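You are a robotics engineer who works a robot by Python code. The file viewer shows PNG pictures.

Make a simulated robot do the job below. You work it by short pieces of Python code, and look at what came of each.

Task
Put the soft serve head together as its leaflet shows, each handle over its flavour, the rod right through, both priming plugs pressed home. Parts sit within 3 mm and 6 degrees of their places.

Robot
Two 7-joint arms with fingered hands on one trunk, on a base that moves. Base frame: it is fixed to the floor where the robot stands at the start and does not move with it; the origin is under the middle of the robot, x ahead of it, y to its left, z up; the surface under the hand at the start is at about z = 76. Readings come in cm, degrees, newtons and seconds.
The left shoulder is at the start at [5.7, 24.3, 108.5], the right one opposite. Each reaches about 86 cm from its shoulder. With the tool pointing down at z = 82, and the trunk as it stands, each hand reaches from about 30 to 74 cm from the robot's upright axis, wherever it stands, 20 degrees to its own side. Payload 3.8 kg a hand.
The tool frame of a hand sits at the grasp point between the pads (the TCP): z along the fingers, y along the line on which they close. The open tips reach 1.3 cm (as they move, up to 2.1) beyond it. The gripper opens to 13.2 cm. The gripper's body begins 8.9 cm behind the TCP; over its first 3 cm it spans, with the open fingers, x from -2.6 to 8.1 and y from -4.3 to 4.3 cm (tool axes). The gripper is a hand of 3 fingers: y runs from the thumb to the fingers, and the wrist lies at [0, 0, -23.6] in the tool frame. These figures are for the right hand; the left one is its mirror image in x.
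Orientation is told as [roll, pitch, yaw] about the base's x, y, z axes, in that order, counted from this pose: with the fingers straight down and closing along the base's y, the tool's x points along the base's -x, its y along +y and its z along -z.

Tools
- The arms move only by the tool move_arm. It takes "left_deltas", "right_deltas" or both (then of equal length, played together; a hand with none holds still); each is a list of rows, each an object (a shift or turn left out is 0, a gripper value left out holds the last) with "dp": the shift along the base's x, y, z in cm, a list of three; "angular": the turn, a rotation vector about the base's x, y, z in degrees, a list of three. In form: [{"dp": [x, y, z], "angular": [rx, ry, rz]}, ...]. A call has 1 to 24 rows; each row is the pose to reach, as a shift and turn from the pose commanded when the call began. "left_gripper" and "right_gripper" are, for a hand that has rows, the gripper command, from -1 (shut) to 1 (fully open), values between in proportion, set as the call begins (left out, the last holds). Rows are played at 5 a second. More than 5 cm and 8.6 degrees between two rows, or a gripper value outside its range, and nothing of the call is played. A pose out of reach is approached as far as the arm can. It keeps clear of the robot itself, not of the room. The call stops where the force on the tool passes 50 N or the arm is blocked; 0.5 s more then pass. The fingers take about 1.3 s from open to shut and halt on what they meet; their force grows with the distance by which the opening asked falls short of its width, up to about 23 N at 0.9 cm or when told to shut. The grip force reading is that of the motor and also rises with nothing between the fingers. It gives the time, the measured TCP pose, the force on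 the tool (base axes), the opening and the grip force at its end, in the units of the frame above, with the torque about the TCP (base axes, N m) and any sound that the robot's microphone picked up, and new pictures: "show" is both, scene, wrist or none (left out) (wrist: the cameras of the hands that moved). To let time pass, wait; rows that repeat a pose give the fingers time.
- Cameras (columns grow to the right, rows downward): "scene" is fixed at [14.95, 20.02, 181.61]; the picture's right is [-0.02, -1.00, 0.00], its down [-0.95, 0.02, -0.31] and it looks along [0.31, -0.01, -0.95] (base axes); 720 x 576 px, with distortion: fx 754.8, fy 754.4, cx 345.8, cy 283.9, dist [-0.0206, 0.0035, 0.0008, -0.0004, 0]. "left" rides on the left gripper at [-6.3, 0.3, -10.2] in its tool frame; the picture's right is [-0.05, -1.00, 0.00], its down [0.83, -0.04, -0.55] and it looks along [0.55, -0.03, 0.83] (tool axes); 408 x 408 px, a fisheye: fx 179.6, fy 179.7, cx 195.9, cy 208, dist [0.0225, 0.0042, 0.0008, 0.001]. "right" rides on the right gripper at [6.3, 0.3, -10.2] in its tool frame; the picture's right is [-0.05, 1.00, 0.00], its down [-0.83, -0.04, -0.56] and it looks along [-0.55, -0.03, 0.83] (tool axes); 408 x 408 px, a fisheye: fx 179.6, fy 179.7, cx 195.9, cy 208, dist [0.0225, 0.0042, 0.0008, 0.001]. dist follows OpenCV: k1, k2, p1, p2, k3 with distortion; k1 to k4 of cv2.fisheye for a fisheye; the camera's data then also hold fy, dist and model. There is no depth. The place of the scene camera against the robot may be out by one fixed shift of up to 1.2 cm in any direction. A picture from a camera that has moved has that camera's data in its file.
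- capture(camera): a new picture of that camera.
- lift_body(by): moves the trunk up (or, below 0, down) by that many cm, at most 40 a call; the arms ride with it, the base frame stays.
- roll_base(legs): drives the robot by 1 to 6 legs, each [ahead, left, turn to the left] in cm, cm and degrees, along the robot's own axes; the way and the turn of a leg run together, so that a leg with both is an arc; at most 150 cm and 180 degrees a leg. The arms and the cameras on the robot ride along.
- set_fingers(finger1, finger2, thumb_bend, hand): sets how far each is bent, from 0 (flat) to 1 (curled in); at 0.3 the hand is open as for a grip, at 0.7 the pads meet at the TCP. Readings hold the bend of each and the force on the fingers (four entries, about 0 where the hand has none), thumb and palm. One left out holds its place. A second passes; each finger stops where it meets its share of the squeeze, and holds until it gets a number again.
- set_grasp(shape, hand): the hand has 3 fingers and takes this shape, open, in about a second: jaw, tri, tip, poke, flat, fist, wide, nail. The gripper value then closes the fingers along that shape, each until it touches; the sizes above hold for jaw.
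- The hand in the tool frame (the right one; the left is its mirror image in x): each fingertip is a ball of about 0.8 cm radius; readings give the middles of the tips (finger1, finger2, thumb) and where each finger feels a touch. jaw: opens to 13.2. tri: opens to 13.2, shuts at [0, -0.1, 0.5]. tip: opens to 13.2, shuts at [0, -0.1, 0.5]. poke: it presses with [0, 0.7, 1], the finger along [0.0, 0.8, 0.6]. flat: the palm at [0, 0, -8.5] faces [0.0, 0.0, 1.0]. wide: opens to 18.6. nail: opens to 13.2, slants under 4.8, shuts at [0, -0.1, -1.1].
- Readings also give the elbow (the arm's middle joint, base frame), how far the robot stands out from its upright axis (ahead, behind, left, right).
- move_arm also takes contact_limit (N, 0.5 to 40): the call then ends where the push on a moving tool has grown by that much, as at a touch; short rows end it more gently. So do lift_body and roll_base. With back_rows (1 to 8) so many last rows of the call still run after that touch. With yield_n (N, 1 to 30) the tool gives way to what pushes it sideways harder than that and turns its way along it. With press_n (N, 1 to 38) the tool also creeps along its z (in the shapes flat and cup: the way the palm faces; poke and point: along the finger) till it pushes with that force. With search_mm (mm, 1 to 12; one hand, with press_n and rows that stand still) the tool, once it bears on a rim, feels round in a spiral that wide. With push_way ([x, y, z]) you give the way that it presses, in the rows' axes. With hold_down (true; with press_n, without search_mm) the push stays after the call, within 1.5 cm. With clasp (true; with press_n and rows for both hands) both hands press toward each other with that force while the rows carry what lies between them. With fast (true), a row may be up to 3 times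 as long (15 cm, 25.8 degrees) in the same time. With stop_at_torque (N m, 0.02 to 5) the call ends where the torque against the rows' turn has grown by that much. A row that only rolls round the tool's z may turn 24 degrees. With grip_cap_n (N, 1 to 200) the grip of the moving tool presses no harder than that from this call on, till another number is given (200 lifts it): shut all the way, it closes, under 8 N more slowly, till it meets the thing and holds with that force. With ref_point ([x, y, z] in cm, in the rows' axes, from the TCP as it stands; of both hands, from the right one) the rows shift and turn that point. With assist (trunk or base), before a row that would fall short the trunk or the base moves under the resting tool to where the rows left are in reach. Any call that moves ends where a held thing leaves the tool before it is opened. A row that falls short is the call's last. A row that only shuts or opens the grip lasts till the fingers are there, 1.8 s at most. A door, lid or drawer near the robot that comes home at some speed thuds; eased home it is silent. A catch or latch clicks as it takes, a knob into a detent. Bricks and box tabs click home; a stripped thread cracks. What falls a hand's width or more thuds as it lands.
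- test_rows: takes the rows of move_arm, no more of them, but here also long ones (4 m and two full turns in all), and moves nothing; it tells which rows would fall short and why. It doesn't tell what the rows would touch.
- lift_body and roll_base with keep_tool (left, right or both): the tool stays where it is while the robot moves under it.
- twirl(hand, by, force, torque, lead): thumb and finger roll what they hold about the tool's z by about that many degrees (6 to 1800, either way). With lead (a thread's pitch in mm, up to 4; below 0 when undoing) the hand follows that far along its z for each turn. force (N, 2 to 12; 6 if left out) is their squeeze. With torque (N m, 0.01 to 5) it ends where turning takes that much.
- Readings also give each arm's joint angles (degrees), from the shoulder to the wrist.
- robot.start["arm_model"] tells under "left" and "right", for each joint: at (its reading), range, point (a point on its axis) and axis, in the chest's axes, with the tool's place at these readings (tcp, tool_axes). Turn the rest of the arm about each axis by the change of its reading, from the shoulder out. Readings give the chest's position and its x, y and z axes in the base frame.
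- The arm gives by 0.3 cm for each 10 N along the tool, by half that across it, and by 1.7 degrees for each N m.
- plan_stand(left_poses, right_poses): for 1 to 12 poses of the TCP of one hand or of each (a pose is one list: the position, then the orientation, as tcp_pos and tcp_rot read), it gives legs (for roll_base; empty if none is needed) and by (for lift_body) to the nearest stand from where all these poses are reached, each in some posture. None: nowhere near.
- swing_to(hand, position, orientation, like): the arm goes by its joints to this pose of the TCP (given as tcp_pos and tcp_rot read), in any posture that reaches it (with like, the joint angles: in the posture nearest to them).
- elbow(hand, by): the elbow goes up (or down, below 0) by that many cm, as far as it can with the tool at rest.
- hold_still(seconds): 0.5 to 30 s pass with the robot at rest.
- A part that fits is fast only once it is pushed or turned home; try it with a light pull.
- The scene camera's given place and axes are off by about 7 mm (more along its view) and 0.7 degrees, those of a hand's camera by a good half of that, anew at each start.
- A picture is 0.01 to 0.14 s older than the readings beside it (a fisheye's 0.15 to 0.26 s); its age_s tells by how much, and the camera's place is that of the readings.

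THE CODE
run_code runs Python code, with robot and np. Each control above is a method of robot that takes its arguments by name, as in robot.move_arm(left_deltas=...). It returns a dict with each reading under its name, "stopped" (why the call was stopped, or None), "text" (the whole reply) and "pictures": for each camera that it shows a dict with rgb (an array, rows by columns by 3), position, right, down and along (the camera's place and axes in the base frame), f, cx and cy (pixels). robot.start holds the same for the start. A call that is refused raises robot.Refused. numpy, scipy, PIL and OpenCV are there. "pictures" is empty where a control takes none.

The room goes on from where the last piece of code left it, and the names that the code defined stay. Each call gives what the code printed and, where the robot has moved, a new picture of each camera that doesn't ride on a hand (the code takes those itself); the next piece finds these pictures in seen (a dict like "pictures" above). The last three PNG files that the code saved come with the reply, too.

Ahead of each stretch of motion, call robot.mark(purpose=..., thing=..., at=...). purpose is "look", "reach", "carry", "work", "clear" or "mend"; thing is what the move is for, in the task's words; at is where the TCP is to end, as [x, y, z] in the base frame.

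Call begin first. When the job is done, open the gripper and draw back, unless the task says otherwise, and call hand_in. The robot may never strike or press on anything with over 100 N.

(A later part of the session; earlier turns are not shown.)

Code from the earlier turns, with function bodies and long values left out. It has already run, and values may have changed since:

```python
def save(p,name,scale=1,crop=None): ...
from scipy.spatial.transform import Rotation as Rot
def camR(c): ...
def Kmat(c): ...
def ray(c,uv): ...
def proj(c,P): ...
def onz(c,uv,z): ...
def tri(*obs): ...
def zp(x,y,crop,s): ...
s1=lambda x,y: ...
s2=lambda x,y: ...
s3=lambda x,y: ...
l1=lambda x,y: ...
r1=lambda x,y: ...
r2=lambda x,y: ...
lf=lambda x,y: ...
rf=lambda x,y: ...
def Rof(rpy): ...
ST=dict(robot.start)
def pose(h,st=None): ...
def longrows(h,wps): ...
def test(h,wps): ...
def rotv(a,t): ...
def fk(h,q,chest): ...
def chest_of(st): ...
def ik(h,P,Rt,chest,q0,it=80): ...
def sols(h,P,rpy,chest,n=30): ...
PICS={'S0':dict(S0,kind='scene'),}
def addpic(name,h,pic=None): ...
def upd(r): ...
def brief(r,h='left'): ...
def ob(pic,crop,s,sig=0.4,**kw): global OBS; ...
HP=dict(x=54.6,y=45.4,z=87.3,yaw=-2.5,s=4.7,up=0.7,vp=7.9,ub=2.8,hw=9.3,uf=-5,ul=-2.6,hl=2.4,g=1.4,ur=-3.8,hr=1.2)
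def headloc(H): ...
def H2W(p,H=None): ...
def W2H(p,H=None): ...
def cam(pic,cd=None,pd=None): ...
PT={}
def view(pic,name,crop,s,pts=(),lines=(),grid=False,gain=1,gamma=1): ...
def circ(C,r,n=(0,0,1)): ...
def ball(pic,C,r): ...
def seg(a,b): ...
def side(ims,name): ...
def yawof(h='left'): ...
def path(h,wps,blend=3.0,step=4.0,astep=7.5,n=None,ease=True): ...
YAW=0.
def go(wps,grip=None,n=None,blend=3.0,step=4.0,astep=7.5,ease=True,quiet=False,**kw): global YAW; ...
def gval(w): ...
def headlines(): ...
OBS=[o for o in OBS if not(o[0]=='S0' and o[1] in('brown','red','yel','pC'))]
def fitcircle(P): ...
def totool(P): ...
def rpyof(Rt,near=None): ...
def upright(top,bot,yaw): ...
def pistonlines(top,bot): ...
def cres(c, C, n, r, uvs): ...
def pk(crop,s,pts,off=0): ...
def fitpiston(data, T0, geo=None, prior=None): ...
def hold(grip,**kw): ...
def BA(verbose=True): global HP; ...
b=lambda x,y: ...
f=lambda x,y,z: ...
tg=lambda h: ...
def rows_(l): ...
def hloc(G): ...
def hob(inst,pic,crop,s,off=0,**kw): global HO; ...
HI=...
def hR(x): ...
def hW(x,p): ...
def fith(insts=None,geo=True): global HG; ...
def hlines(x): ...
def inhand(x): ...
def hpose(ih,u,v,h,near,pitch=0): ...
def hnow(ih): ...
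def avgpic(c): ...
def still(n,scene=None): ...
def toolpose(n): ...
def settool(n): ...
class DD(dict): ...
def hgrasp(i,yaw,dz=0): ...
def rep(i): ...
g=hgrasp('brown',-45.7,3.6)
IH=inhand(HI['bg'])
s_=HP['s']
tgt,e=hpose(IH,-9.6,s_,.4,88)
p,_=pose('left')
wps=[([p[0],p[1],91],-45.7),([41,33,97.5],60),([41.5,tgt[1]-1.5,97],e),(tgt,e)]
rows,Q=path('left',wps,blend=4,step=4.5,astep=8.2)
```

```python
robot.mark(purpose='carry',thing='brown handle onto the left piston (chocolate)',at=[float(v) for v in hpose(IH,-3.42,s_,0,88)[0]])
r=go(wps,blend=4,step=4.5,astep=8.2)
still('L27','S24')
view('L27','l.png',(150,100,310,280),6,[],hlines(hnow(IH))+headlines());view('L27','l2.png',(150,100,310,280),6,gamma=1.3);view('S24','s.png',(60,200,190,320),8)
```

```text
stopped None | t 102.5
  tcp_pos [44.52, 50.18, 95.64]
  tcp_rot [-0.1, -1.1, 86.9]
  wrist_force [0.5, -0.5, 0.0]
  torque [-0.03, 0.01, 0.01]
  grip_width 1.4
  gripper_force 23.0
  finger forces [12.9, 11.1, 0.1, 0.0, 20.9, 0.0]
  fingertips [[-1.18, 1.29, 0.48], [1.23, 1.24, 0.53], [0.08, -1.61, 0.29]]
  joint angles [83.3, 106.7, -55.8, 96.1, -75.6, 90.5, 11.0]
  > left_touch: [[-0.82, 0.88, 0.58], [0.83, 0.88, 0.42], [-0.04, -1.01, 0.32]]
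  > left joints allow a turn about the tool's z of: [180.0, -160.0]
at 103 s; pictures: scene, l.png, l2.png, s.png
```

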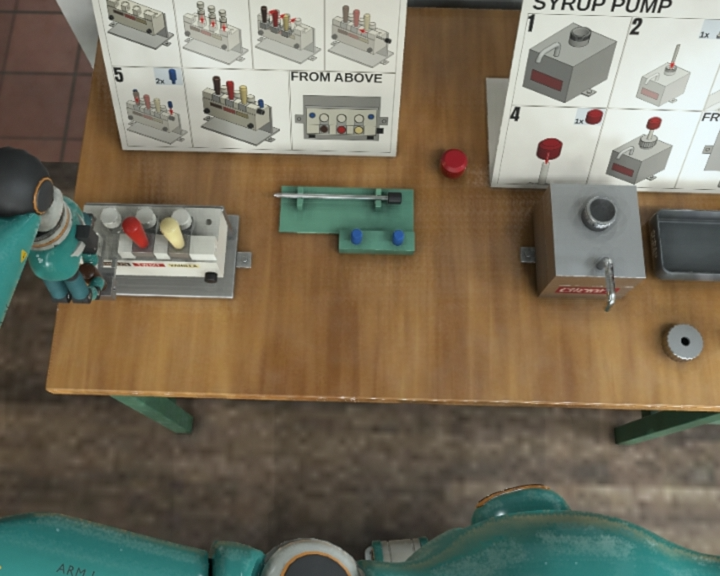

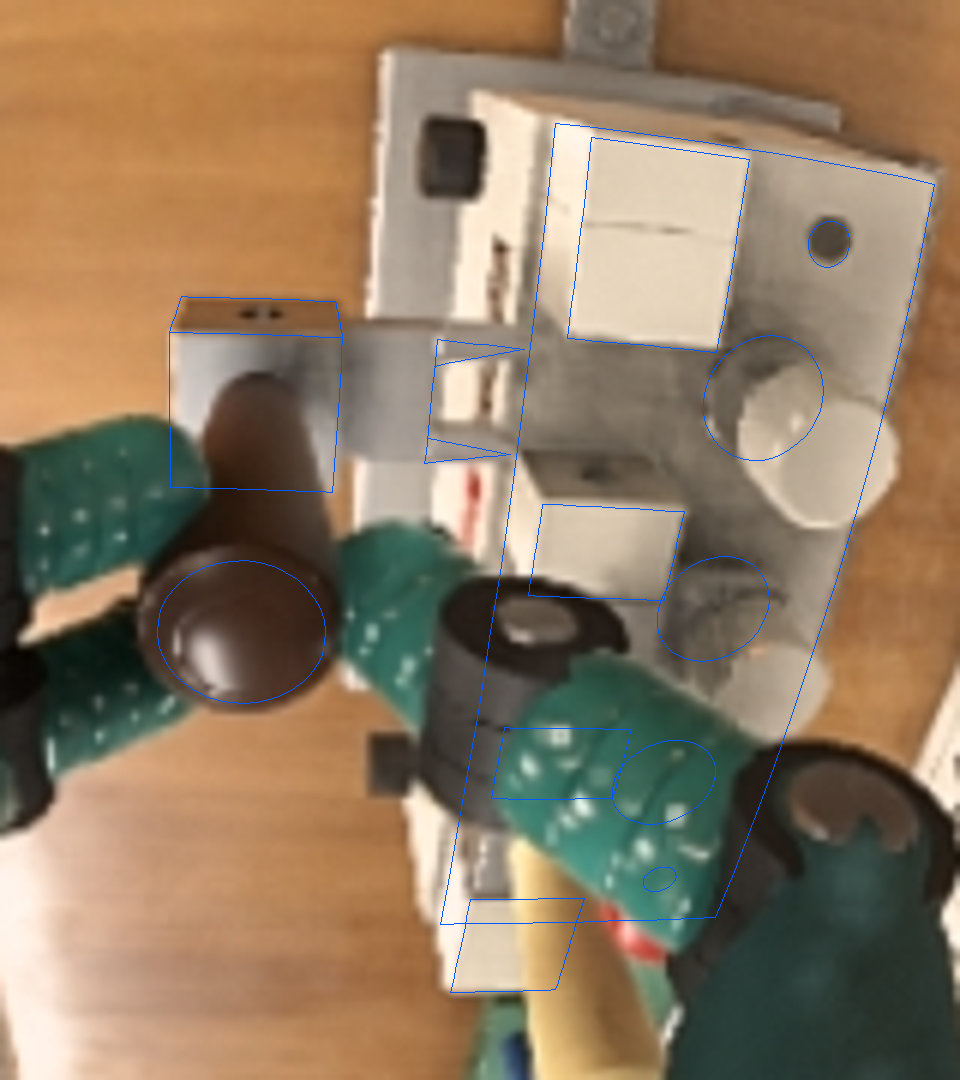

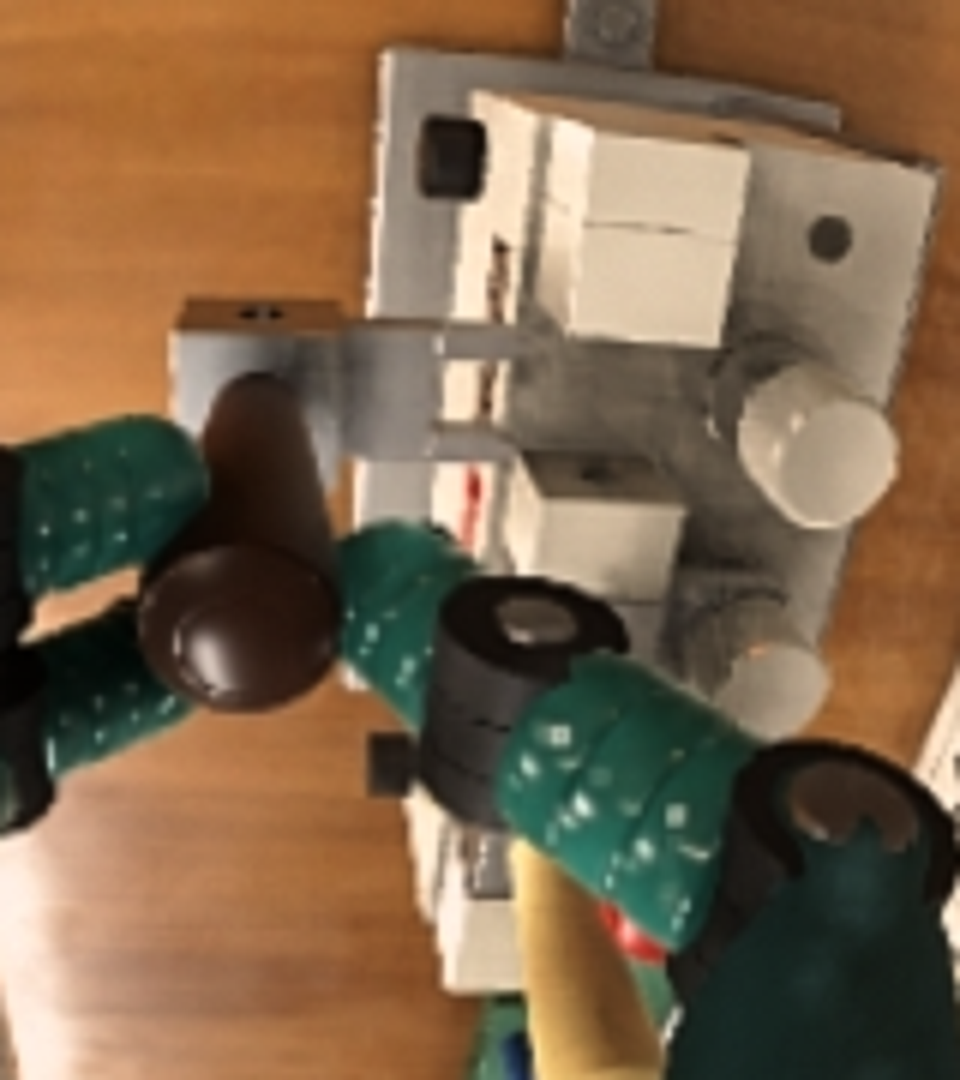

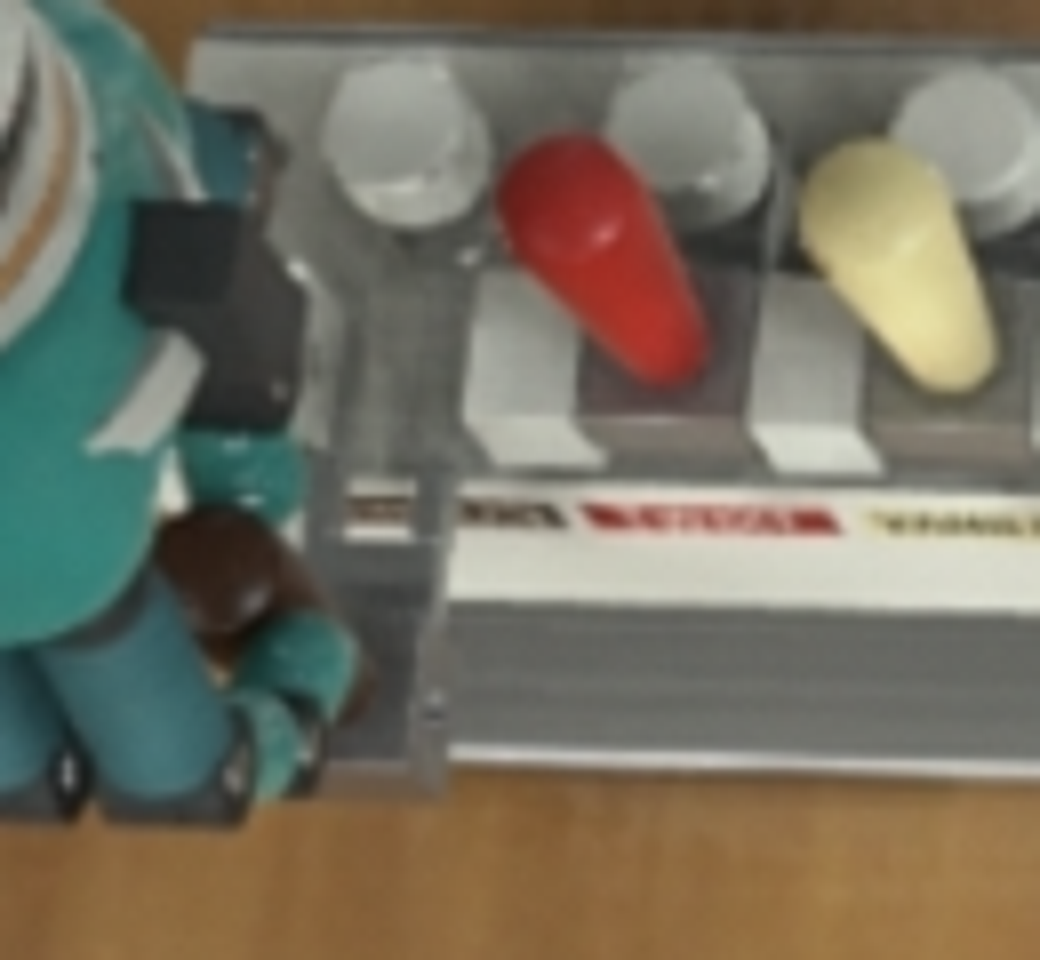

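```python
ob('L27',(150,100),6,pl=(829,238),l0FL=(593,134),l0BL=(750,153),l0FR=(569,334),l0BR=(720,348),l1FL=(541,501),l1BL=(684,507),l1BR=(664,600),TBL=(935,177),l3FR=(449,993),r1L=(594,473))
BA(False);settool('L27')
hob('bh','L27',(150,100),6,BL=(171,334),FL=(343,339),SL=(441,361),SR=(434,427),top=(241,634),HL=(261,313),bL=(184,299),fL=(341,303))
hob('bh','S24',(60,200),8,BR=(412,768),bR=(443,797),SR=(412,541),SL=(345,539),HR=(433,710))
HI['bh']=hnow(IH);fith(['bh'],False);rep('bh');print(inhand(HI['bh'])[0],IH[0])
```

```text
{'x': 53.67, 'y': 45.25, 'z': 87.79, 'yaw': -2.1, 's': 4.61, 'up': 0.69, 'vp': 7.71, 'ub': 2.69, 'hw': 9.17, 'uf': -4.69, 'ul': -2.15, 'hl': 2.19, 'g': 1.43, 'ur': -3.42, 'hr': 1.12} sd [0.03 0.02 0.14 0.09]
[ 0.27  0.16  0.19 -0.32 -0.21  0.08] [0.03 0.08 0.11 0.08 0.07 0.08] [-0.03 -0.09  0.63 -0.31  0.08 -0.54]
tool by picture [44.55 50.13 95.6 ] [-0.22 -1.16 86.78] read [44.5, 50.15, 95.61] [-0.2, -1.2, 86.7]
bh [44.49 50.17 88.    0.62 -0.92 -0.95] sd [0.02 0.02 0.05 0.33 0.23 0.44]
rms 0.5361527731885531 [(('bh', 'L27', 'SR'), [-0.2, 1.0]), (('bh', 'S24', 'bR'), [0.7, 1.1]), (('bh', 'S24', 'SL'), [-1.6, -0.2])]
bh in head [-9.35  4.59  0.22] tilt [ 0.62 -0.92] yaw 1.1
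[0.12 0.09 7.6 ] [0.03 0.16 7.4 ]
at 103 s; pictures: none, as the robot has not moved
```

```python
IH=inhand(HI['bh']);s_=HP['s']
wps=[hpose(IH,-8.5,s_,.25,88),hpose(IH,-3.45,s_,.2,88),hpose(IH,-3.45,s_,-.3,88)]
r=go(wps,blend=.15,step=.6,astep=1.5,contact_limit=3)
print(W2H(hnow(IH)[:3]))
still('L28','S25')
view('L28','l.png',(150,100,270,230),9,gamma=1.3);view('S25','s.png',(70,190,230,300),7)
```

```text
stopped stopped in row 13 (left hand): the force on the tool changed by as much as was asked; the commanded pose now lies on the row's line, as far along as the tool got | t 106.6
  tcp_pos [50.61, 49.95, 95.3]
  tcp_rot [0.6, -0.3, 85.9]
  wrist_force [0.9, -0.2, 0.5]
  torque [0.02, 0.01, 0.0]
  grip_width 1.41
  gripper_force 22.8
  finger forces [14.2, 11.5, 0.0, 0.1, 21.7, 0.1]
  fingertips [[-1.18, 1.29, 0.48], [1.23, 1.24, 0.53], [0.08, -1.61, 0.29]]
  joint angles [91.6, 94.3, -59.8, 81.0, -80.8, 96.0, 7.0]
  > left_touch: [[-0.84, 0.93, 0.43], [0.83, 0.94, 0.49], [-0.09, -1.04, 0.3]]
  > left joints allow a turn about the tool's z of: [180.0, -160.0]
  > stopped in row 13 (left hand): the force on the tool changed by as much as was asked; the commanded pose now lies on the row's line, as far along as the tool got
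[-3.4   4.52 -0.08]
at 107 s; pictures: scene, l.png, s.png
```

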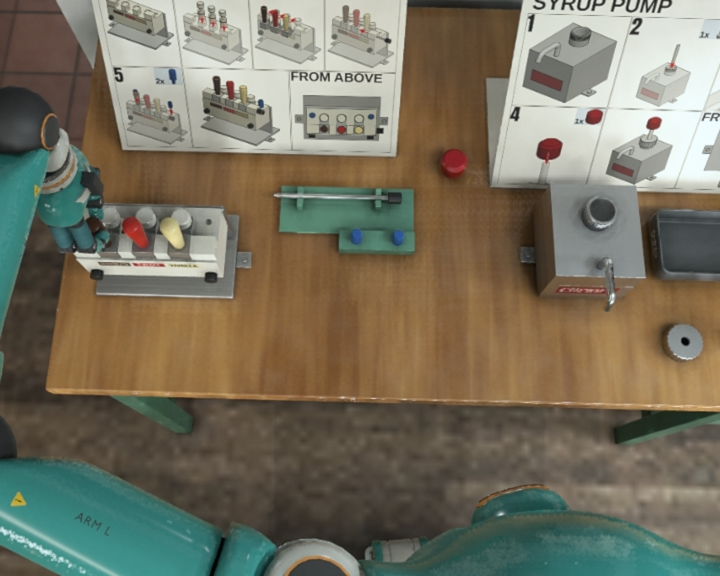

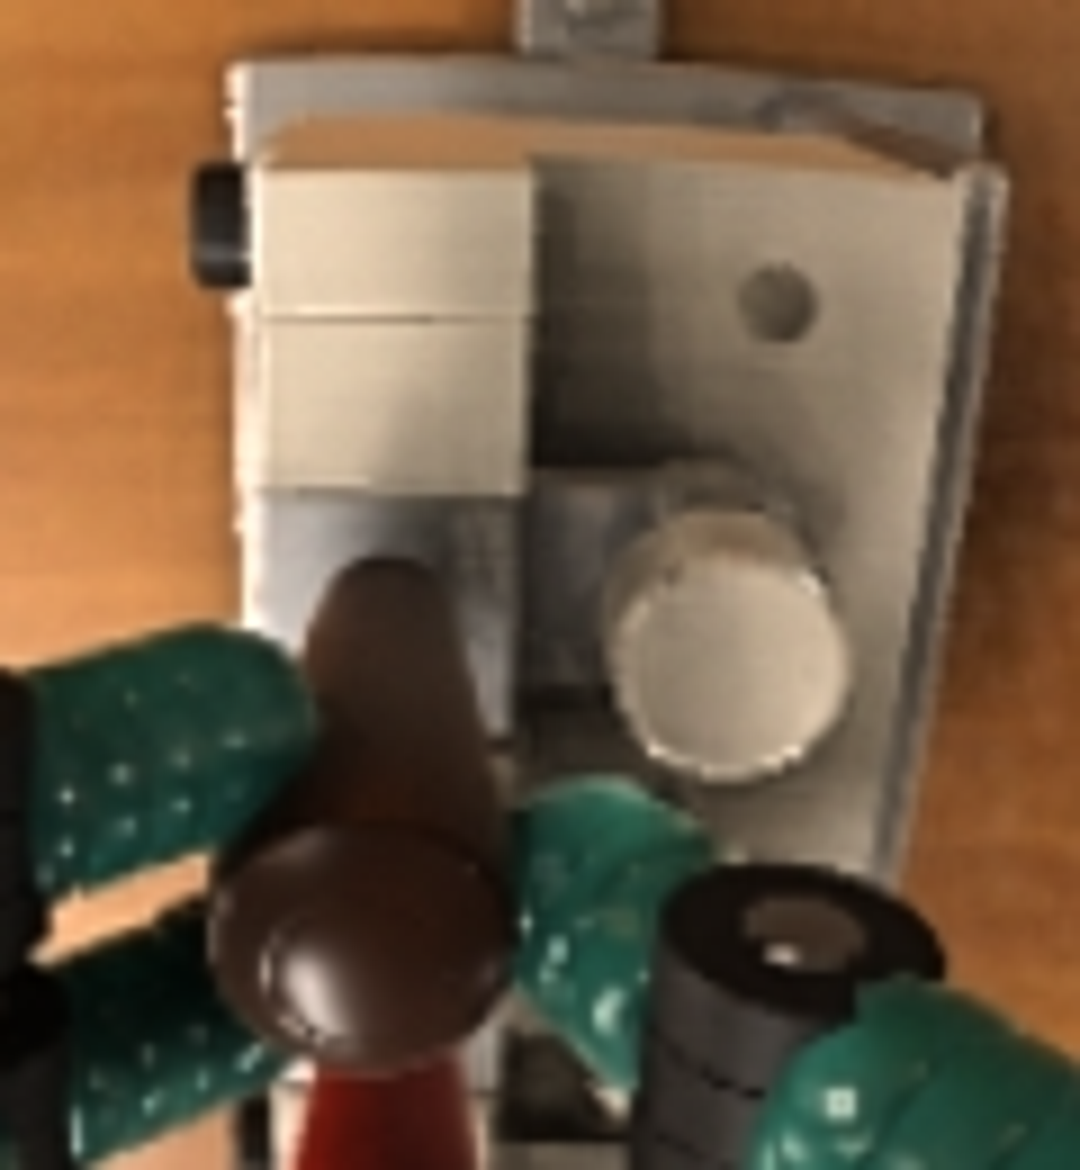

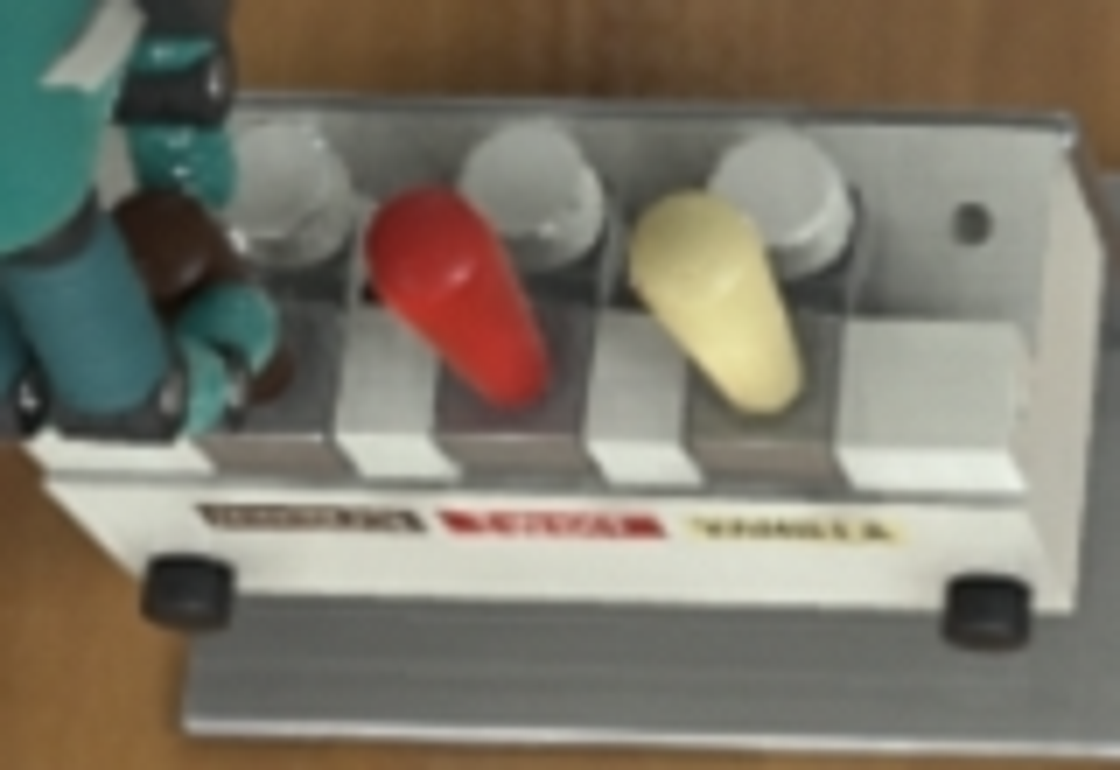

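```python
def ontoolx(n,uv,xp):
    c=cam(n);p,Rt=toolpose(n);o=(c['position']-p)@Rt;d=ray(c,uv)@Rt;return o+d*(xp-o[0])/d[0]
for n,pts in dict(L2=dict(thD=((660,511),-1.0),thP=((776,596),-1.2),fD=((276,448),-2.2),fP=((170,529),-2.4)),L3=dict(thD=((609,507),-1.0),thP=((742,586),-1.2),fD=((356,442),-2.2),fP=((238,516),-2.4))).items():
    print(n,{k:ontoolx(n,zp(*uv,(0,0),2.5),xp) for k,(uv,xp) in pts.items()})
view('S25','s.png',(265,175,425,260),7);view('L25','l.png',(65,125,135,210),12);view('L9','l2.png',(280,65,400,180),9)
```

```text
L2 {'thD': array([-1.  , -3.96, -2.  ]), 'thP': array([-1.2 , -5.35, -5.03]), 'fD': array([-2.2 ,  4.45, -2.05]), 'fP': array([-2.4 ,  4.91, -5.35])}
L3 {'thD': array([-1.  , -2.76, -1.94]), 'thP': array([-1.2 , -4.71, -4.74]), 'fD': array([-2.2 ,  2.73, -1.72]), 'fP': array([-2.4 ,  3.83, -4.91])}
at 107 s; pictures: s.png, l.png, l2.png
```

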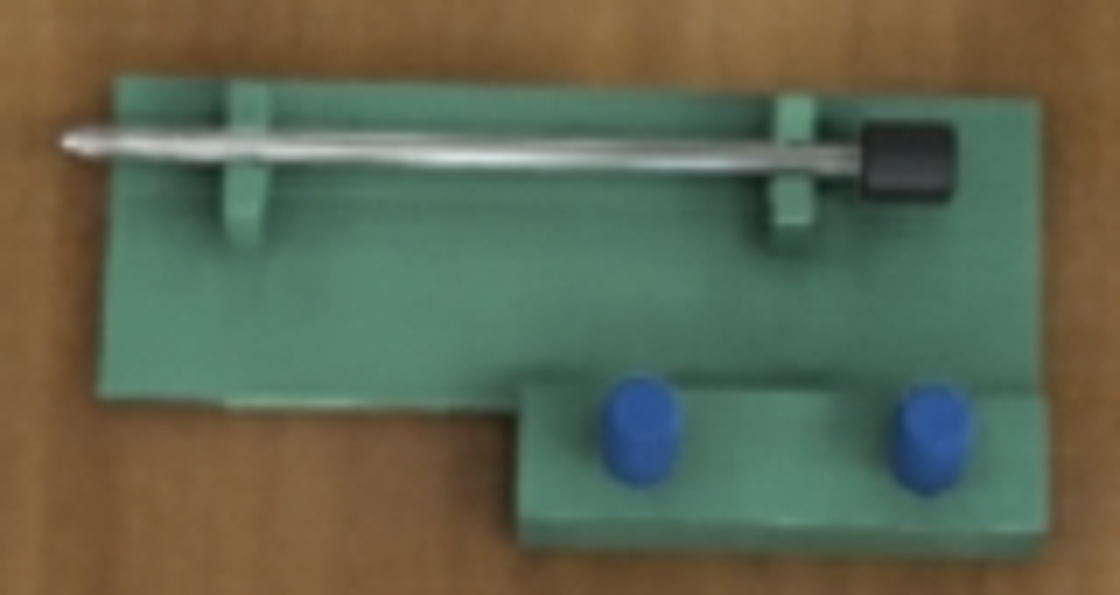

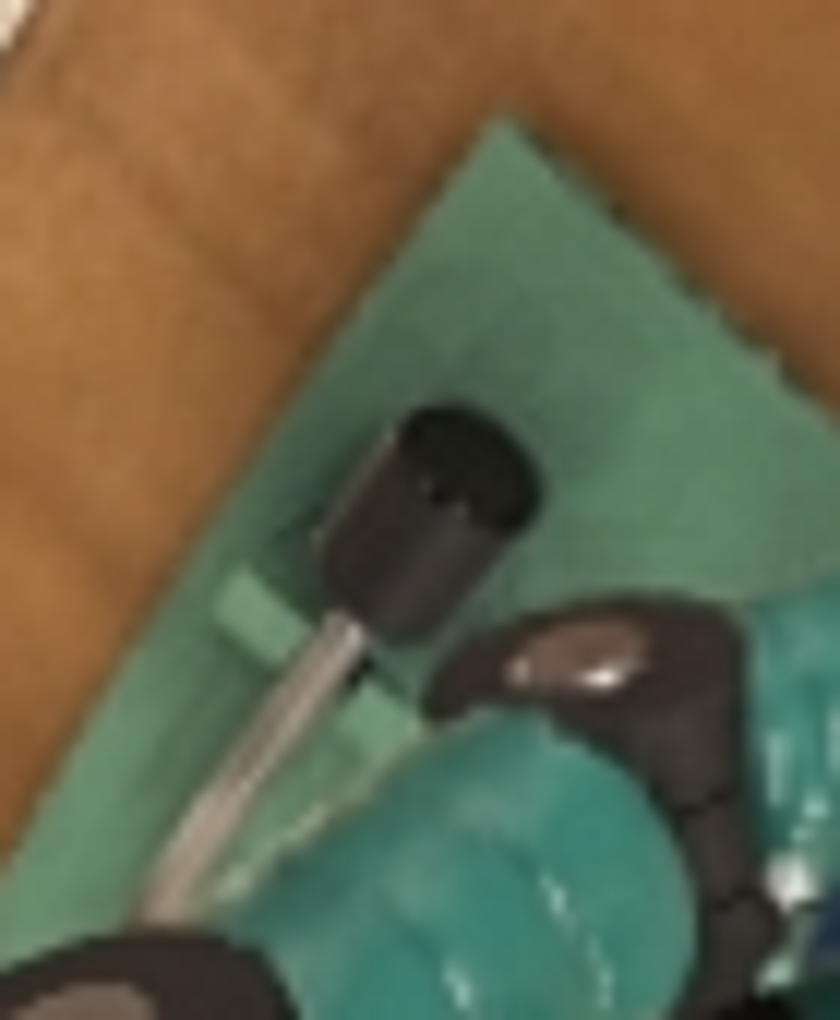

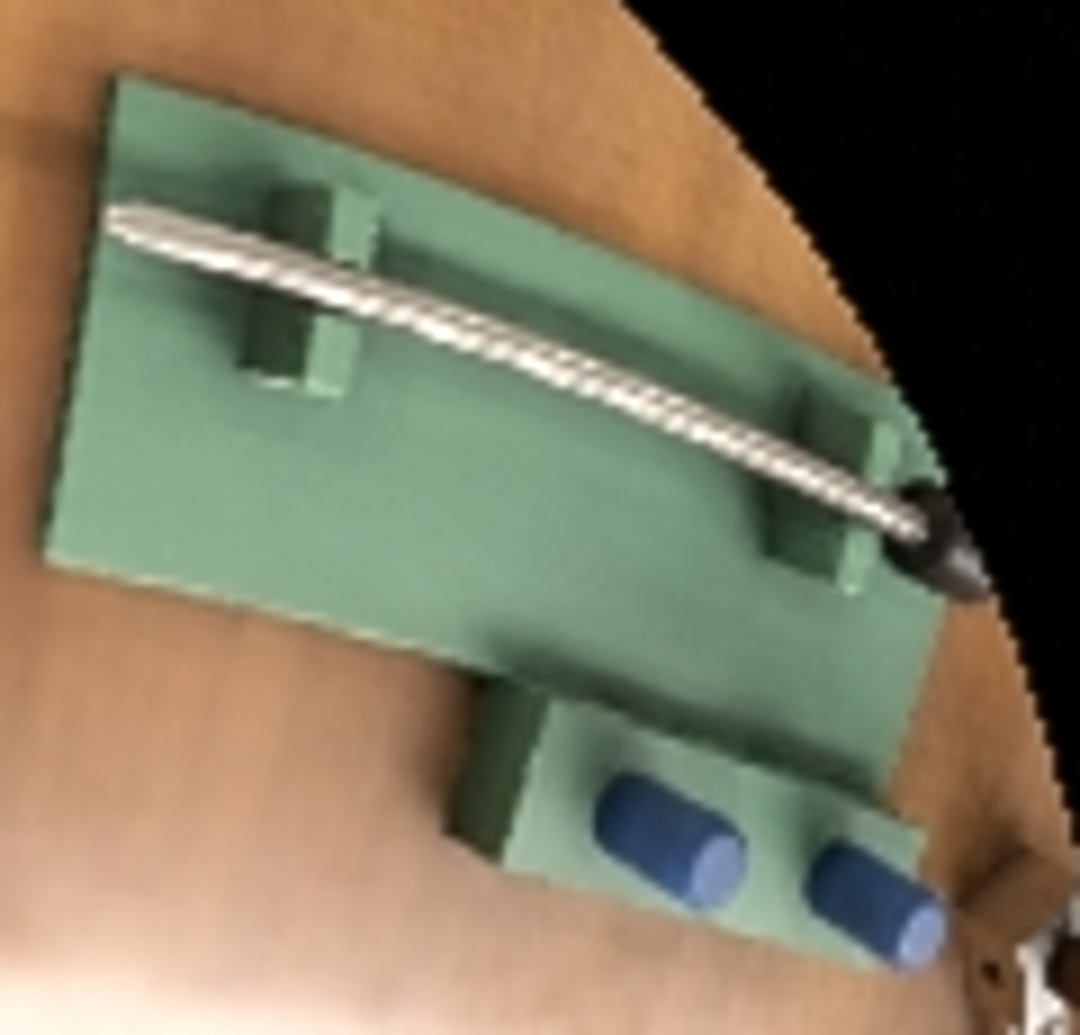

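```python
ob('S25',(265,175),7,knobO=(955,163),knobI=(862,161),rodtip=(60,141),plug1=(643,403),plug2=(936,412))
ob('L25',(65,125),12,knobO=(470,472),trayBR=(503,112))
ob('L9',(280,65),9,knobI=(921,527),rodtip=(106,216),plug1=(716,870),plug2=(921,932),trayBL=(120,74),trayFL=(47,553))
ob('L6',(230,145),7,knobI=(790,351))
OBS=[o for o in OBS if not(o[0]=='S0' and o[1] in('rodtip','plug1','plug2'))]
BA()
p,_=pose('left');print(p,YAW)
```

```text
{'x': 53.67, 'y': 45.24, 'z': 87.81, 'yaw': -2.11, 's': 4.6, 'up': 0.69, 'vp': 7.71, 'ub': 2.69, 'hw': 9.17, 'uf': -4.68, 'ul': -2.15, 'hl': 2.19, 'g': 1.43, 'ur': -3.42, 'hr': 1.11} sd [0.03 0.02 0.14 0.08]
[ 0.26  0.17  0.19 -0.31 -0.21  0.11] [0.03 0.08 0.11 0.08 0.07 0.08] [-0.06 -0.04  0.67 -0.28  0.08 -0.52]
rms 0.33938180480854596 [('L0', 'l0FR', [-1.4, -1.0]), ('L0', 'l1FL', [-0.2, -1.1]), ('L0', 'plug2', [1.0, 0.1]), ('L1', 'l0FR', [-0.2, -1.6]), ('L1', 'l1FR', [-1.1, -0.3]), ('L1', 'plug2', [1.2, 0.0]), ('L19', 'l1FL', [-0.4, -1.5]), ('L3', 'b1FR', [1.4, -0.2]), ('R0', 'pA', [0.4, 1.1]), ('R0', 'plug1', [-0.2, 1.1]), ('S2', 'pA2', [1.1, -0.0])]
{'pA': [43.2, 43.78, 84.65], 'tabc': [33.78, 61.5, 75.68], 'trayBL': [64.46, 28.81, 76.71], 'trayFL': [57.09, 29.01, 76.59], 'rodtip': [62.1, 29.72, 78.65], 'plateFR': [46.94, 35.59, 76.57], 'plug1': [55.11, 17.67, 80.56], 'plug2': [54.89, 11.68, 80.57], 'knob': [61.44, 11.9, 78.6], 'pC': [34.78, -9.88, 84.62], 'brown': [54.87, 3.16, 83.86], 'red': [43.44, -4.01, 84.44], 'yel': [42.18, 2.7, 84.49], 'pA2': [43.09, 43.62, 84.61], 'plateBR': [59.71, 35.12, 76.74], 'trayBR': [63.71, 8.82, 76.61], 'pB': [65.45, 35.17, 84.71], 'pumpFL': [46.52, -8.57, 86.33], 'knobO': [61.26, 10.92, 78.92], 'knobI': [61.46, 12.83, 78.71]}
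{'L0': [-0.01, 0.06, 0.03], 'L1': [-0.04, 0.02, 0.09], 'L10': [-0.01, -0.05, -0.0], 'L12': [-0.02, -0.05, 0.05], 'L13': [0.12, 0.01, -0.02], 'L15': [0.03, 0.02, -0.0], 'L18': [0.05, 0.04, 0.01], 'L19': [-0.06, 0.07, -0.01], 'L2': [0.02, 0.02, 0.08], 'L23': [0.01, 0.0, -0.03], 'L25': [0.01, -0.03, -0.01], 'L27': [0.02, -0.07, -0.03], 'L3': [0.1, -0.05, -0.02], 'L4': [-0.01, -0.06, 0.02], 'L5': [-0.02, -0.02, -0.03], 'L6': [-0.09, 0.02, 0.25], 'L8b': [-0.06, -0.01, 0.03], 'L9': [-0.04, 0.06, -0.04], 'R0': [-0.03, 0.01, -0.01], 'R1': [0.02, 0.29, 0.04]}
[50.61 49.95 95.3 ] 85.9
at 107 s; pictures: none, as the robot has not moved
```

```python
p,_=pose('left');g=np.array([61.63,16.9,82.3])
lift=[([p[0],p[1],100.3],[0,0,86])]
t=robot.test_rows(left_deltas=longrows('left',lift+[([54.5,38,100],30),([59,24,94],-35),([61.6,17,86],-80),(g,-92.1),([61.63,16.9,79],-92.1),([58,17,90],-92.1),([49.2,22,89.3],-92.1),([49.6,34,89.3],-92.1)]))['text'];print(t)
assert t.startswith('every')
robot.mark(purpose='clear',thing='brown handle',at=[float(p[0]),float(p[1]),100.3])
hold(gval(4.6))
r=go(lift,ease=False,step=2.6,quiet=True)
robot.mark(purpose='reach',thing='rod',at=[61.63,16.9,79.07])
r=go([([55,36,100.3],20),([61.6,17.5,90],-72),(g,-92.1)],blend=5,step=4.5,astep=8.3,grip=gval(3.4))
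still('L29','S26')
view('L29','l.png',(130,90,270,280),6,[PT['rodtip'],PT['knobI'],PT['knobO']]);view('S26','s.png',(70,190,230,300),7);save(PICS['L29'],'l2.png',2.5)
```

```text
Traceback (most recent call last):
  File "code77", line 4, in <module>
    t=robot.test_rows(left_deltas=longrows('left',lift+[([54.5,38,100],30),([59,24,94],-35),([61.6,17,86],-80),(g,-92.1),([61.63,16.9,79],-92.1),([58,17,90],-92.1),([49.2,22,89.3],-92.1),([49.6,34,89.3],-92.1)]))['text'];print(t)
                                  ~~~~~~~~^^^^^^^^^^^^^^^^^^^^^^^^^^^^^^^^^^^^^^^^^^^^^^^^^^^^^^^^^^^^^^^^^^^^^^^^^^^^^^^^^^^^^^^^^^^^^^^^^^^^^^^^^^^^^^^^^^^^^^^^^^^^^^^^^^^^^^^^^^^^^^^^^^^^^^^^^^^^^^^^^^^^^^^^^
  File "code5", line 11, in longrows
    rv=Rot.from_matrix(Rof(rpy)@Rc.T).as_rotvec(degrees=True)
                       ~~~^^^^^
  File "code5", line 3, in Rof
    def Rof(rpy): return Rot.from_euler('xyz',rpy,degrees=True).as_matrix()@R0m
                         ~~~~~~~~~~~~~~^^^^^^^^^^^^^^^^^^^^^^^^
ValueError: Expected `angles` to be at most 2-dimensional with width equal to number of axes specified, got () for shape
at 107 s; pictures: none, as the robot has not moved
```

```python
def longrows(h,wps):
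    p0,Rc=pose(h);rows=[]
    for p,rpy in wps:
        rv=Rot.from_matrix(Rof(rpy if np.ndim(rpy) else [0,0,rpy])@Rc.T).as_rotvec(degrees=True)
        rows.append({'dp':list(map(float,np.array(p)-p0)),'angular':list(map(float,rv))})
    return rows
t=robot.test_rows(left_deltas=longrows('left',lift+[([54.5,38,100],30),([59,24,94],-35),([61.6,17,86],-80),(g,-92.1),([61.63,16.9,79],-92.1),([58,17,90],-92.1),([49.2,22,89.3],-92.1),([49.6,34,89.3],-92.1)]))['text'];print(t)
assert t.startswith('every')
robot.mark(purpose='clear',thing='brown handle',at=[float(p[0]),float(p[1]),100.3])
hold(gval(4.6))
r=go(lift,ease=False,step=2.6,quiet=True)
robot.mark(purpose='reach',thing='rod',at=[61.63,16.9,79.07])
r=go([([55,36,100.3],20),([61.6,17.5,90],-72),(g,-92.1)],blend=5,step=4.5,astep=8.3,grip=gval(3.4))
still('L29','S26')
view('L29','l.png',(130,90,270,280),6,[PT['rodtip'],PT['knobI'],PT['knobO']]);view('S26','s.png',(70,190,230,300),7);save(PICS['L29'],'l2.png',2.5)
```

```text
every row is in reach
left fingertips at the last pose, as now bent (base frame): [[50.8, 32.8, 88.8], [50.8, 35.2, 88.8], [48.0, 34.1, 89.0]]
stopped None | t 114.3
  tcp_pos [61.64, 17.14, 82.05]
  tcp_rot [0.0, 0.1, -92.1]
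  wrist_force [-0.2, 1.1, 0.4]
  torque [0.02, -0.03, -0.02]
  grip_width 3.4
  gripper_force 0.0
  finger forces [0.0, 0.1, 0.1, 0.1, 0.0, 0.0]
  fingertips [[-1.33, 2.47, 0.48], [1.21, 2.46, 0.46], [-0.07, -2.66, 0.36]]
  joint angles [97.9, 47.7, -65.6, 70.5, -96.9, 89.7, -138.5]
  > left joints allow a turn about the tool's z of: [30.0, -310.0]
at 115 s; pictures: scene, l.png, s.png, l2.png
```

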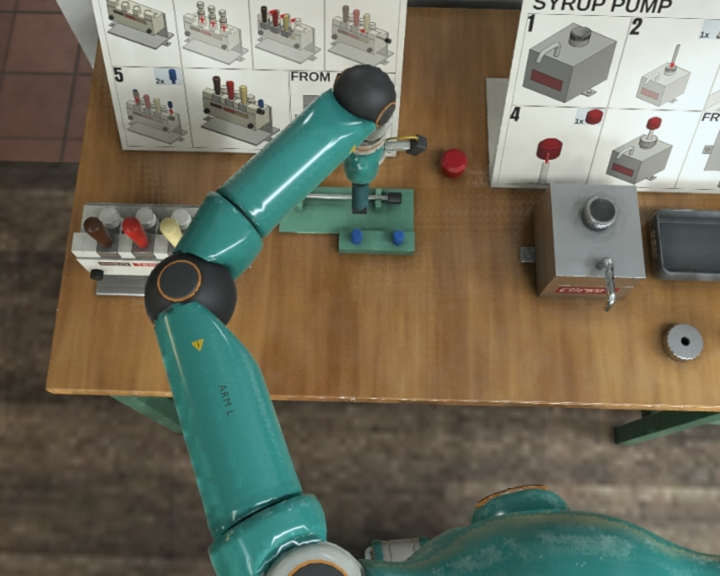

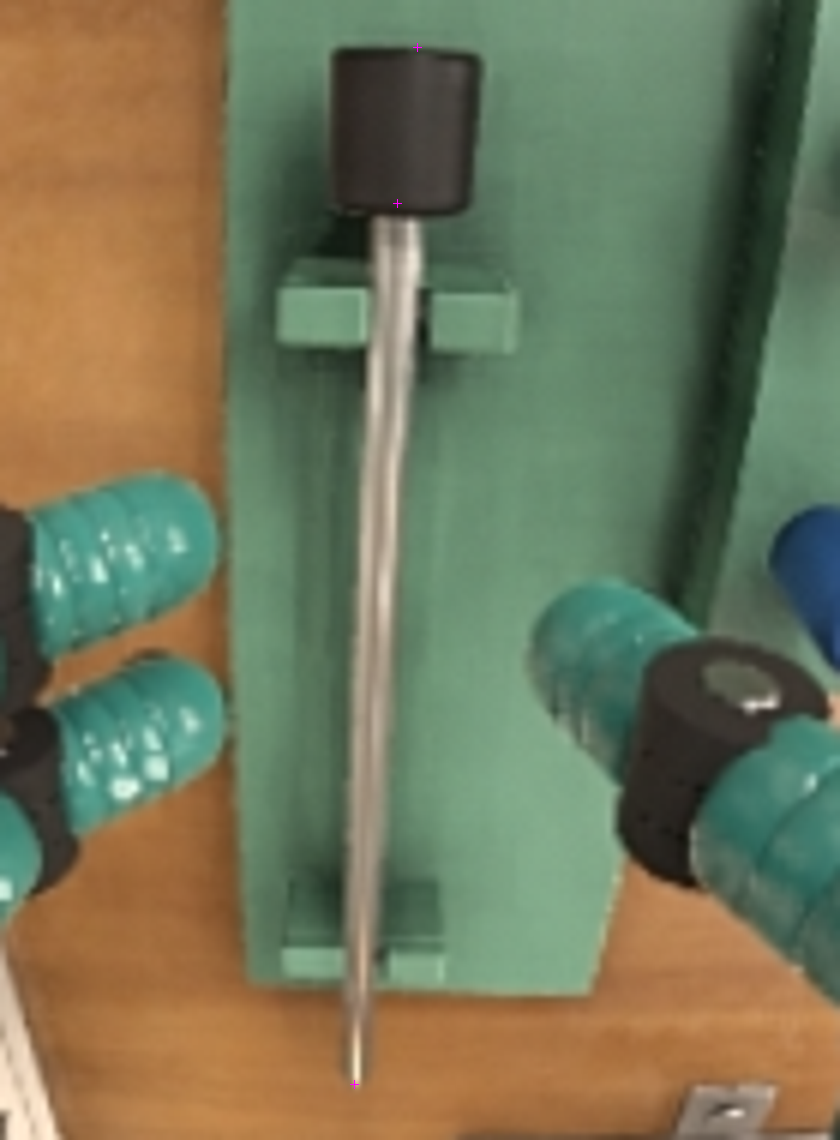

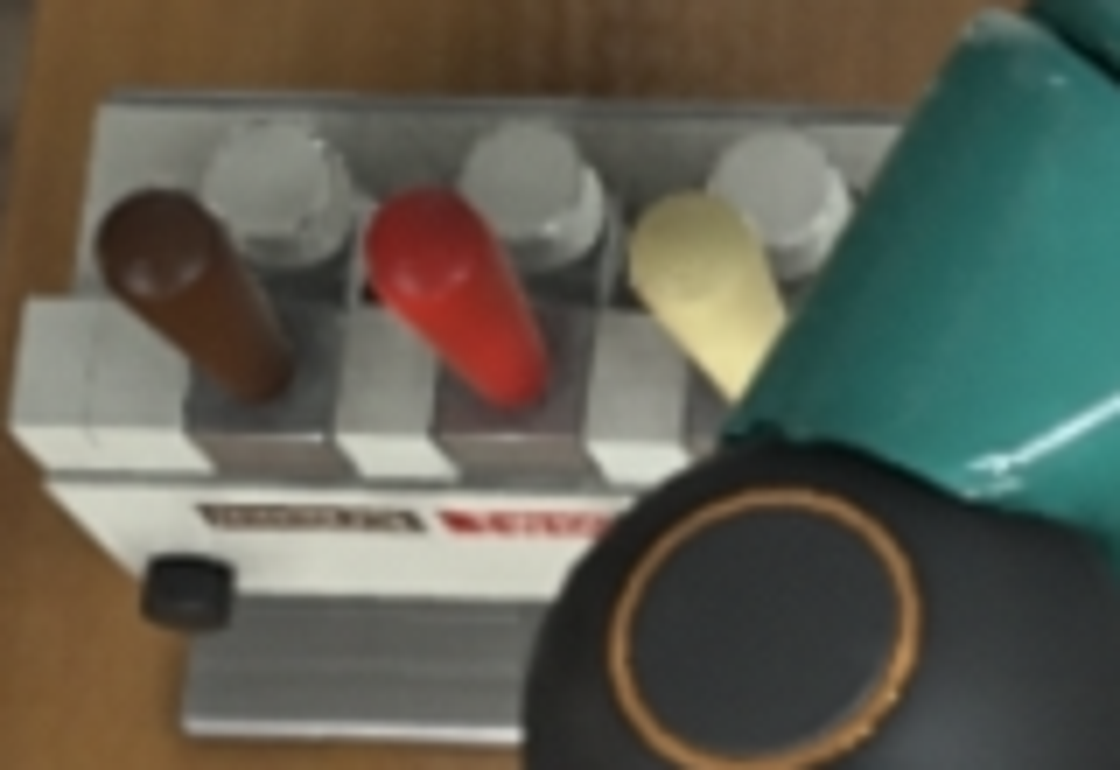

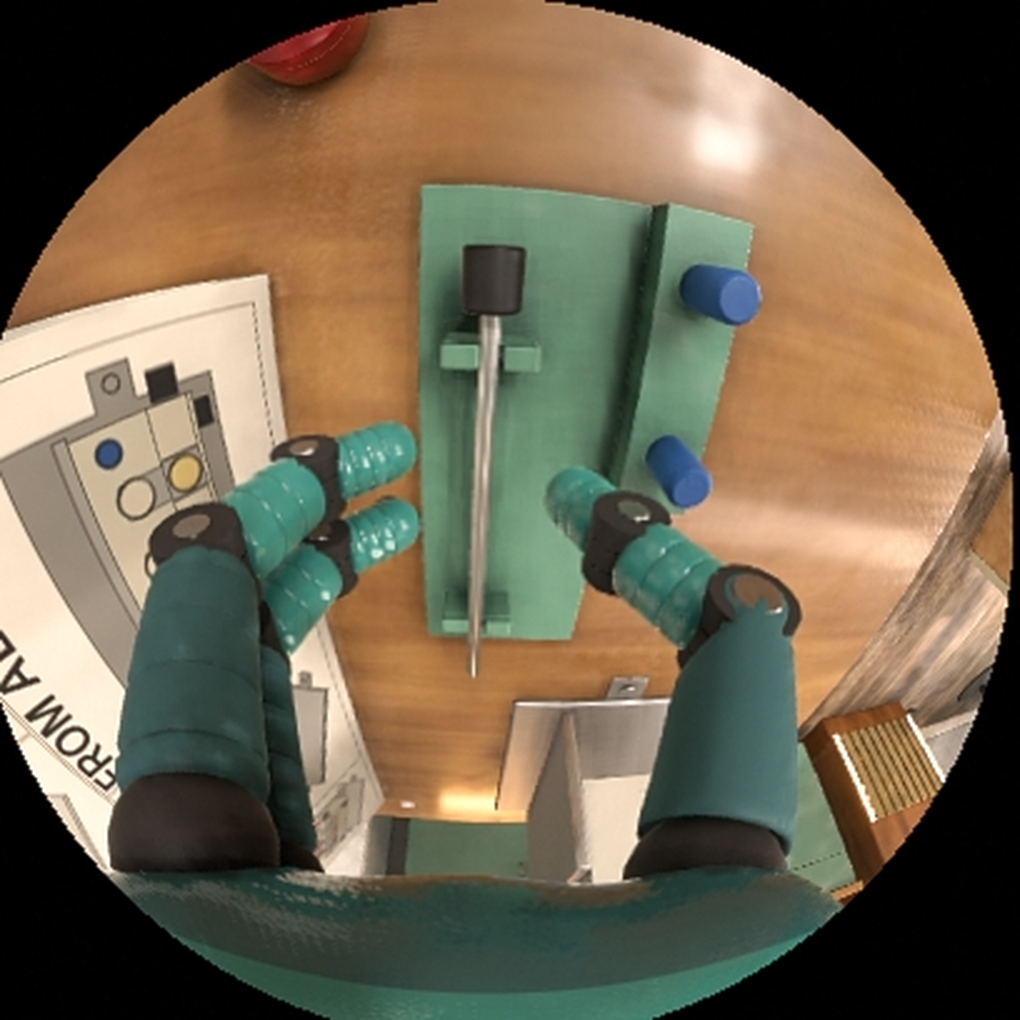

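```python
ob('L29',(130,90),6,rodtip=(356,1083),trayBL=(249,984),trayFL=(590,995),knob=(404,130))
ob('L29',(0,0),2.5,.5,plug2=(740,299),plug1=(691,488),trayBR=(422,185),plateBR=(515,702))
BA(False);print({k:PT[k] for k in('rodtip','knob','knobI','plug1','plug2')});settool('L29')
c=cam('L29');print('support left face',onz(c,zp(320,347,(130,90),6),78.7),'shaft',onz(c,zp(398,222,(130,90),6),78.65),onz(c,zp(378,600,(130,90),6),78.65),'knob w',np.linalg.norm(onz(c,zp(332,130,(130,90),6),78.65)-onz(c,zp(477,130,(130,90),6),78.65)),'rod w',np.linalg.norm(onz(c,zp(373,240,(130,90),6),78.65)-onz(c,zp(422,240,(130,90),6),78.65)))
```

```text
{'x': 53.66, 'y': 45.24, 'z': 87.82, 'yaw': -2.14, 's': 4.6, 'up': 0.69, 'vp': 7.71, 'ub': 2.69, 'hw': 9.17, 'uf': -4.68, 'ul': -2.15, 'hl': 2.19, 'g': 1.43, 'ur': -3.42, 'hr': 1.11} sd [0.03 0.02 0.13 0.08]
[ 0.26  0.17  0.19 -0.32 -0.21  0.13] [0.03 0.08 0.11 0.07 0.06 0.07] [-0.06 -0.04  0.67 -0.28  0.08 -0.51]
{'rodtip': array([62.1 , 29.7 , 78.64]), 'knob': array([61.42, 11.93, 78.64]), 'knobI': array([61.44, 12.83, 78.74]), 'plug1': array([55.07, 17.64, 80.56]), 'plug2': array([54.84, 11.68, 80.61])}
tool by picture [61.59 17.15 82.05] [  0.03   0.09 -91.96] read [61.63, 17.15, 82.08] [0.0, 0.1, -92.0]
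support left face [62.45 14.69 78.7 ] shaft [61.48 13.08 78.65] [61.69 18.38 78.65] knob w 1.727410063251557 rod w 0.6009571342903733
at 115 s; pictures: none, as the robot has not moved
```

```python
r=go([([61.66,17.1,79.07],-92.1)],step=2.5,quiet=True)
r=hold(-1)
still('L30','S27');brief(ST)
view('L30','l.png',(130,90,270,300),5.5,[PT['rodtip'],PT['knobI']])
```

```text
stopped None | t 118.1
  tcp_pos [61.55, 16.94, 79.53]
  tcp_rot [0.2, 0.0, -92.4]
  wrist_force [-0.3, 0.1, 6.5]
  torque [0.0, 0.04, 0.01]
  grip_width 0.01
  gripper_force 23.2
  finger forces [0.0, 8.5, 0.0, 0.0, 21.5, 0.0]
  fingertips [[-1.17, 0.46, 0.3], [1.21, 0.43, 0.42], [0.03, -0.29, 0.12]]
  joint angles [96.0, 46.3, -66.5, 69.1, -98.2, 87.1, -139.5]
  > left_mean force: [-0.84, -0.08, 6.58]
  > left_touch: [-, [1.07, 0.1, 0.81], [-0.11, -0.26, 0.95]]
  > right_mean force: [-0.25, -0.07, 0.22]
at 118 s; pictures: scene, l.png
```

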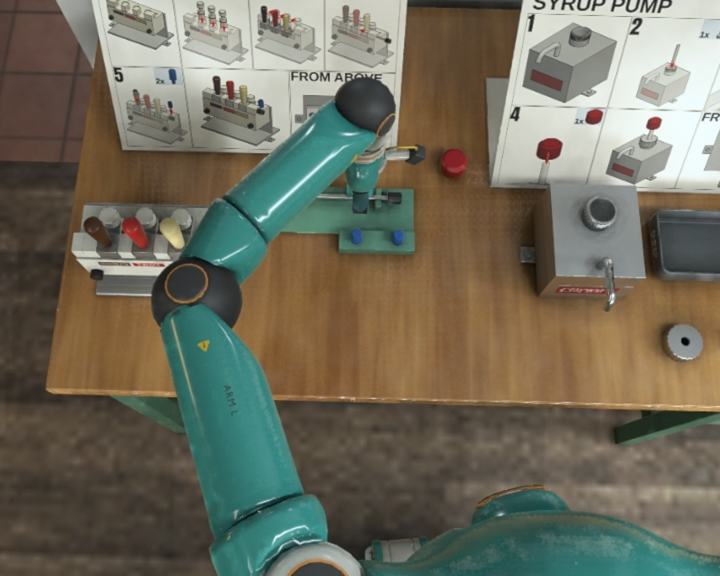

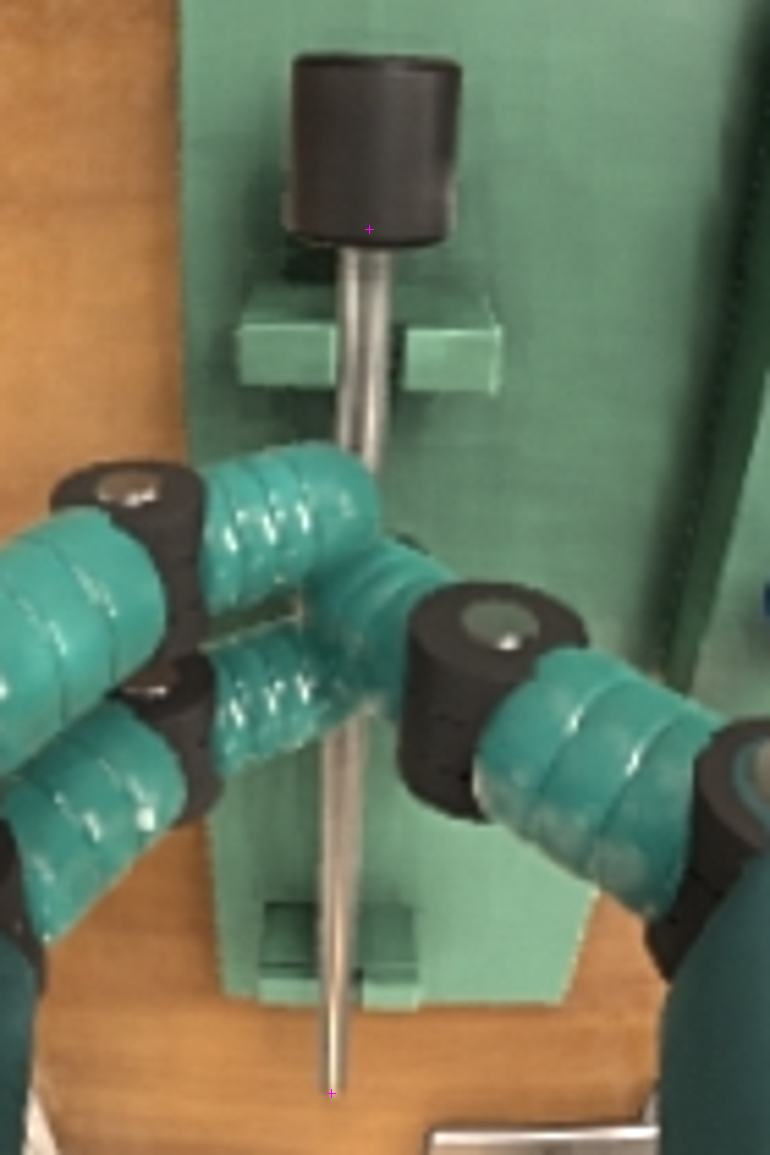

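```python
robot.mark(purpose='mend',thing='rod',at=[61.63,17.0,78.8])
r=hold(gval(2.6));brief(r)
r=upd(robot.move_arm(left_deltas=rows_([[.03,.05,-.3],[.05,.1,-.5]])));
still('L31');brief(ST)
view('L31','l.png',(130,90,270,300),5.5,[PT['rodtip'],PT['knobI']]);print(toolpose('L31')[0])
```

```text
stopped None | t 119.9
  tcp_pos [61.71, 16.96, 79.57]
  tcp_rot [0.1, 0.1, -92.4]
  wrist_force [1.0, -0.1, 1.7]
  torque [0.02, 0.01, 0.02]
  grip_width 2.47
  gripper_force 0.0
  finger forces [0.1, 0.0, 0.1, 0.1, 0.0, 0.0]
  fingertips [[-1.13, 2.03, 0.53], [1.16, 2.09, 0.47], [-0.05, -2.28, 0.38]]
  joint angles [96.2, 46.4, -66.5, 69.3, -98.1, 87.3, -139.3]
  > left_mean force: [-0.02, -0.07, 1.52]
  > right_mean force: [-0.01, 0.18, 0.18]
  > left joints allow a turn about the tool's z of: [30.0, -330.0]
stopped None | t 121.3
  tcp_pos [61.76, 17.13, 78.55]
  tcp_rot [0.1, 0.1, -92.4]
  wrist_force [0.8, 0.6, 0.2]
  torque [-0.02, -0.02, -0.01]
  grip_width 2.49
  gripper_force 0.1
  finger forces [0.1, 0.0, 0.1, 0.1, 0.0, 0.1]
  fingertips [[-1.13, 2.03, 0.53], [1.16, 2.09, 0.47], [-0.05, -2.28, 0.38]]
  joint angles [95.5, 46.0, -66.7, 68.5, -98.5, 86.4, -139.9]
  > left_mean force: [-0.14, -0.16, -0.07]
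  > right_mean force: [-0.12, -0.17, -0.26]
[61.73 17.14 78.58]
at 121 s; pictures: scene, l.png
```

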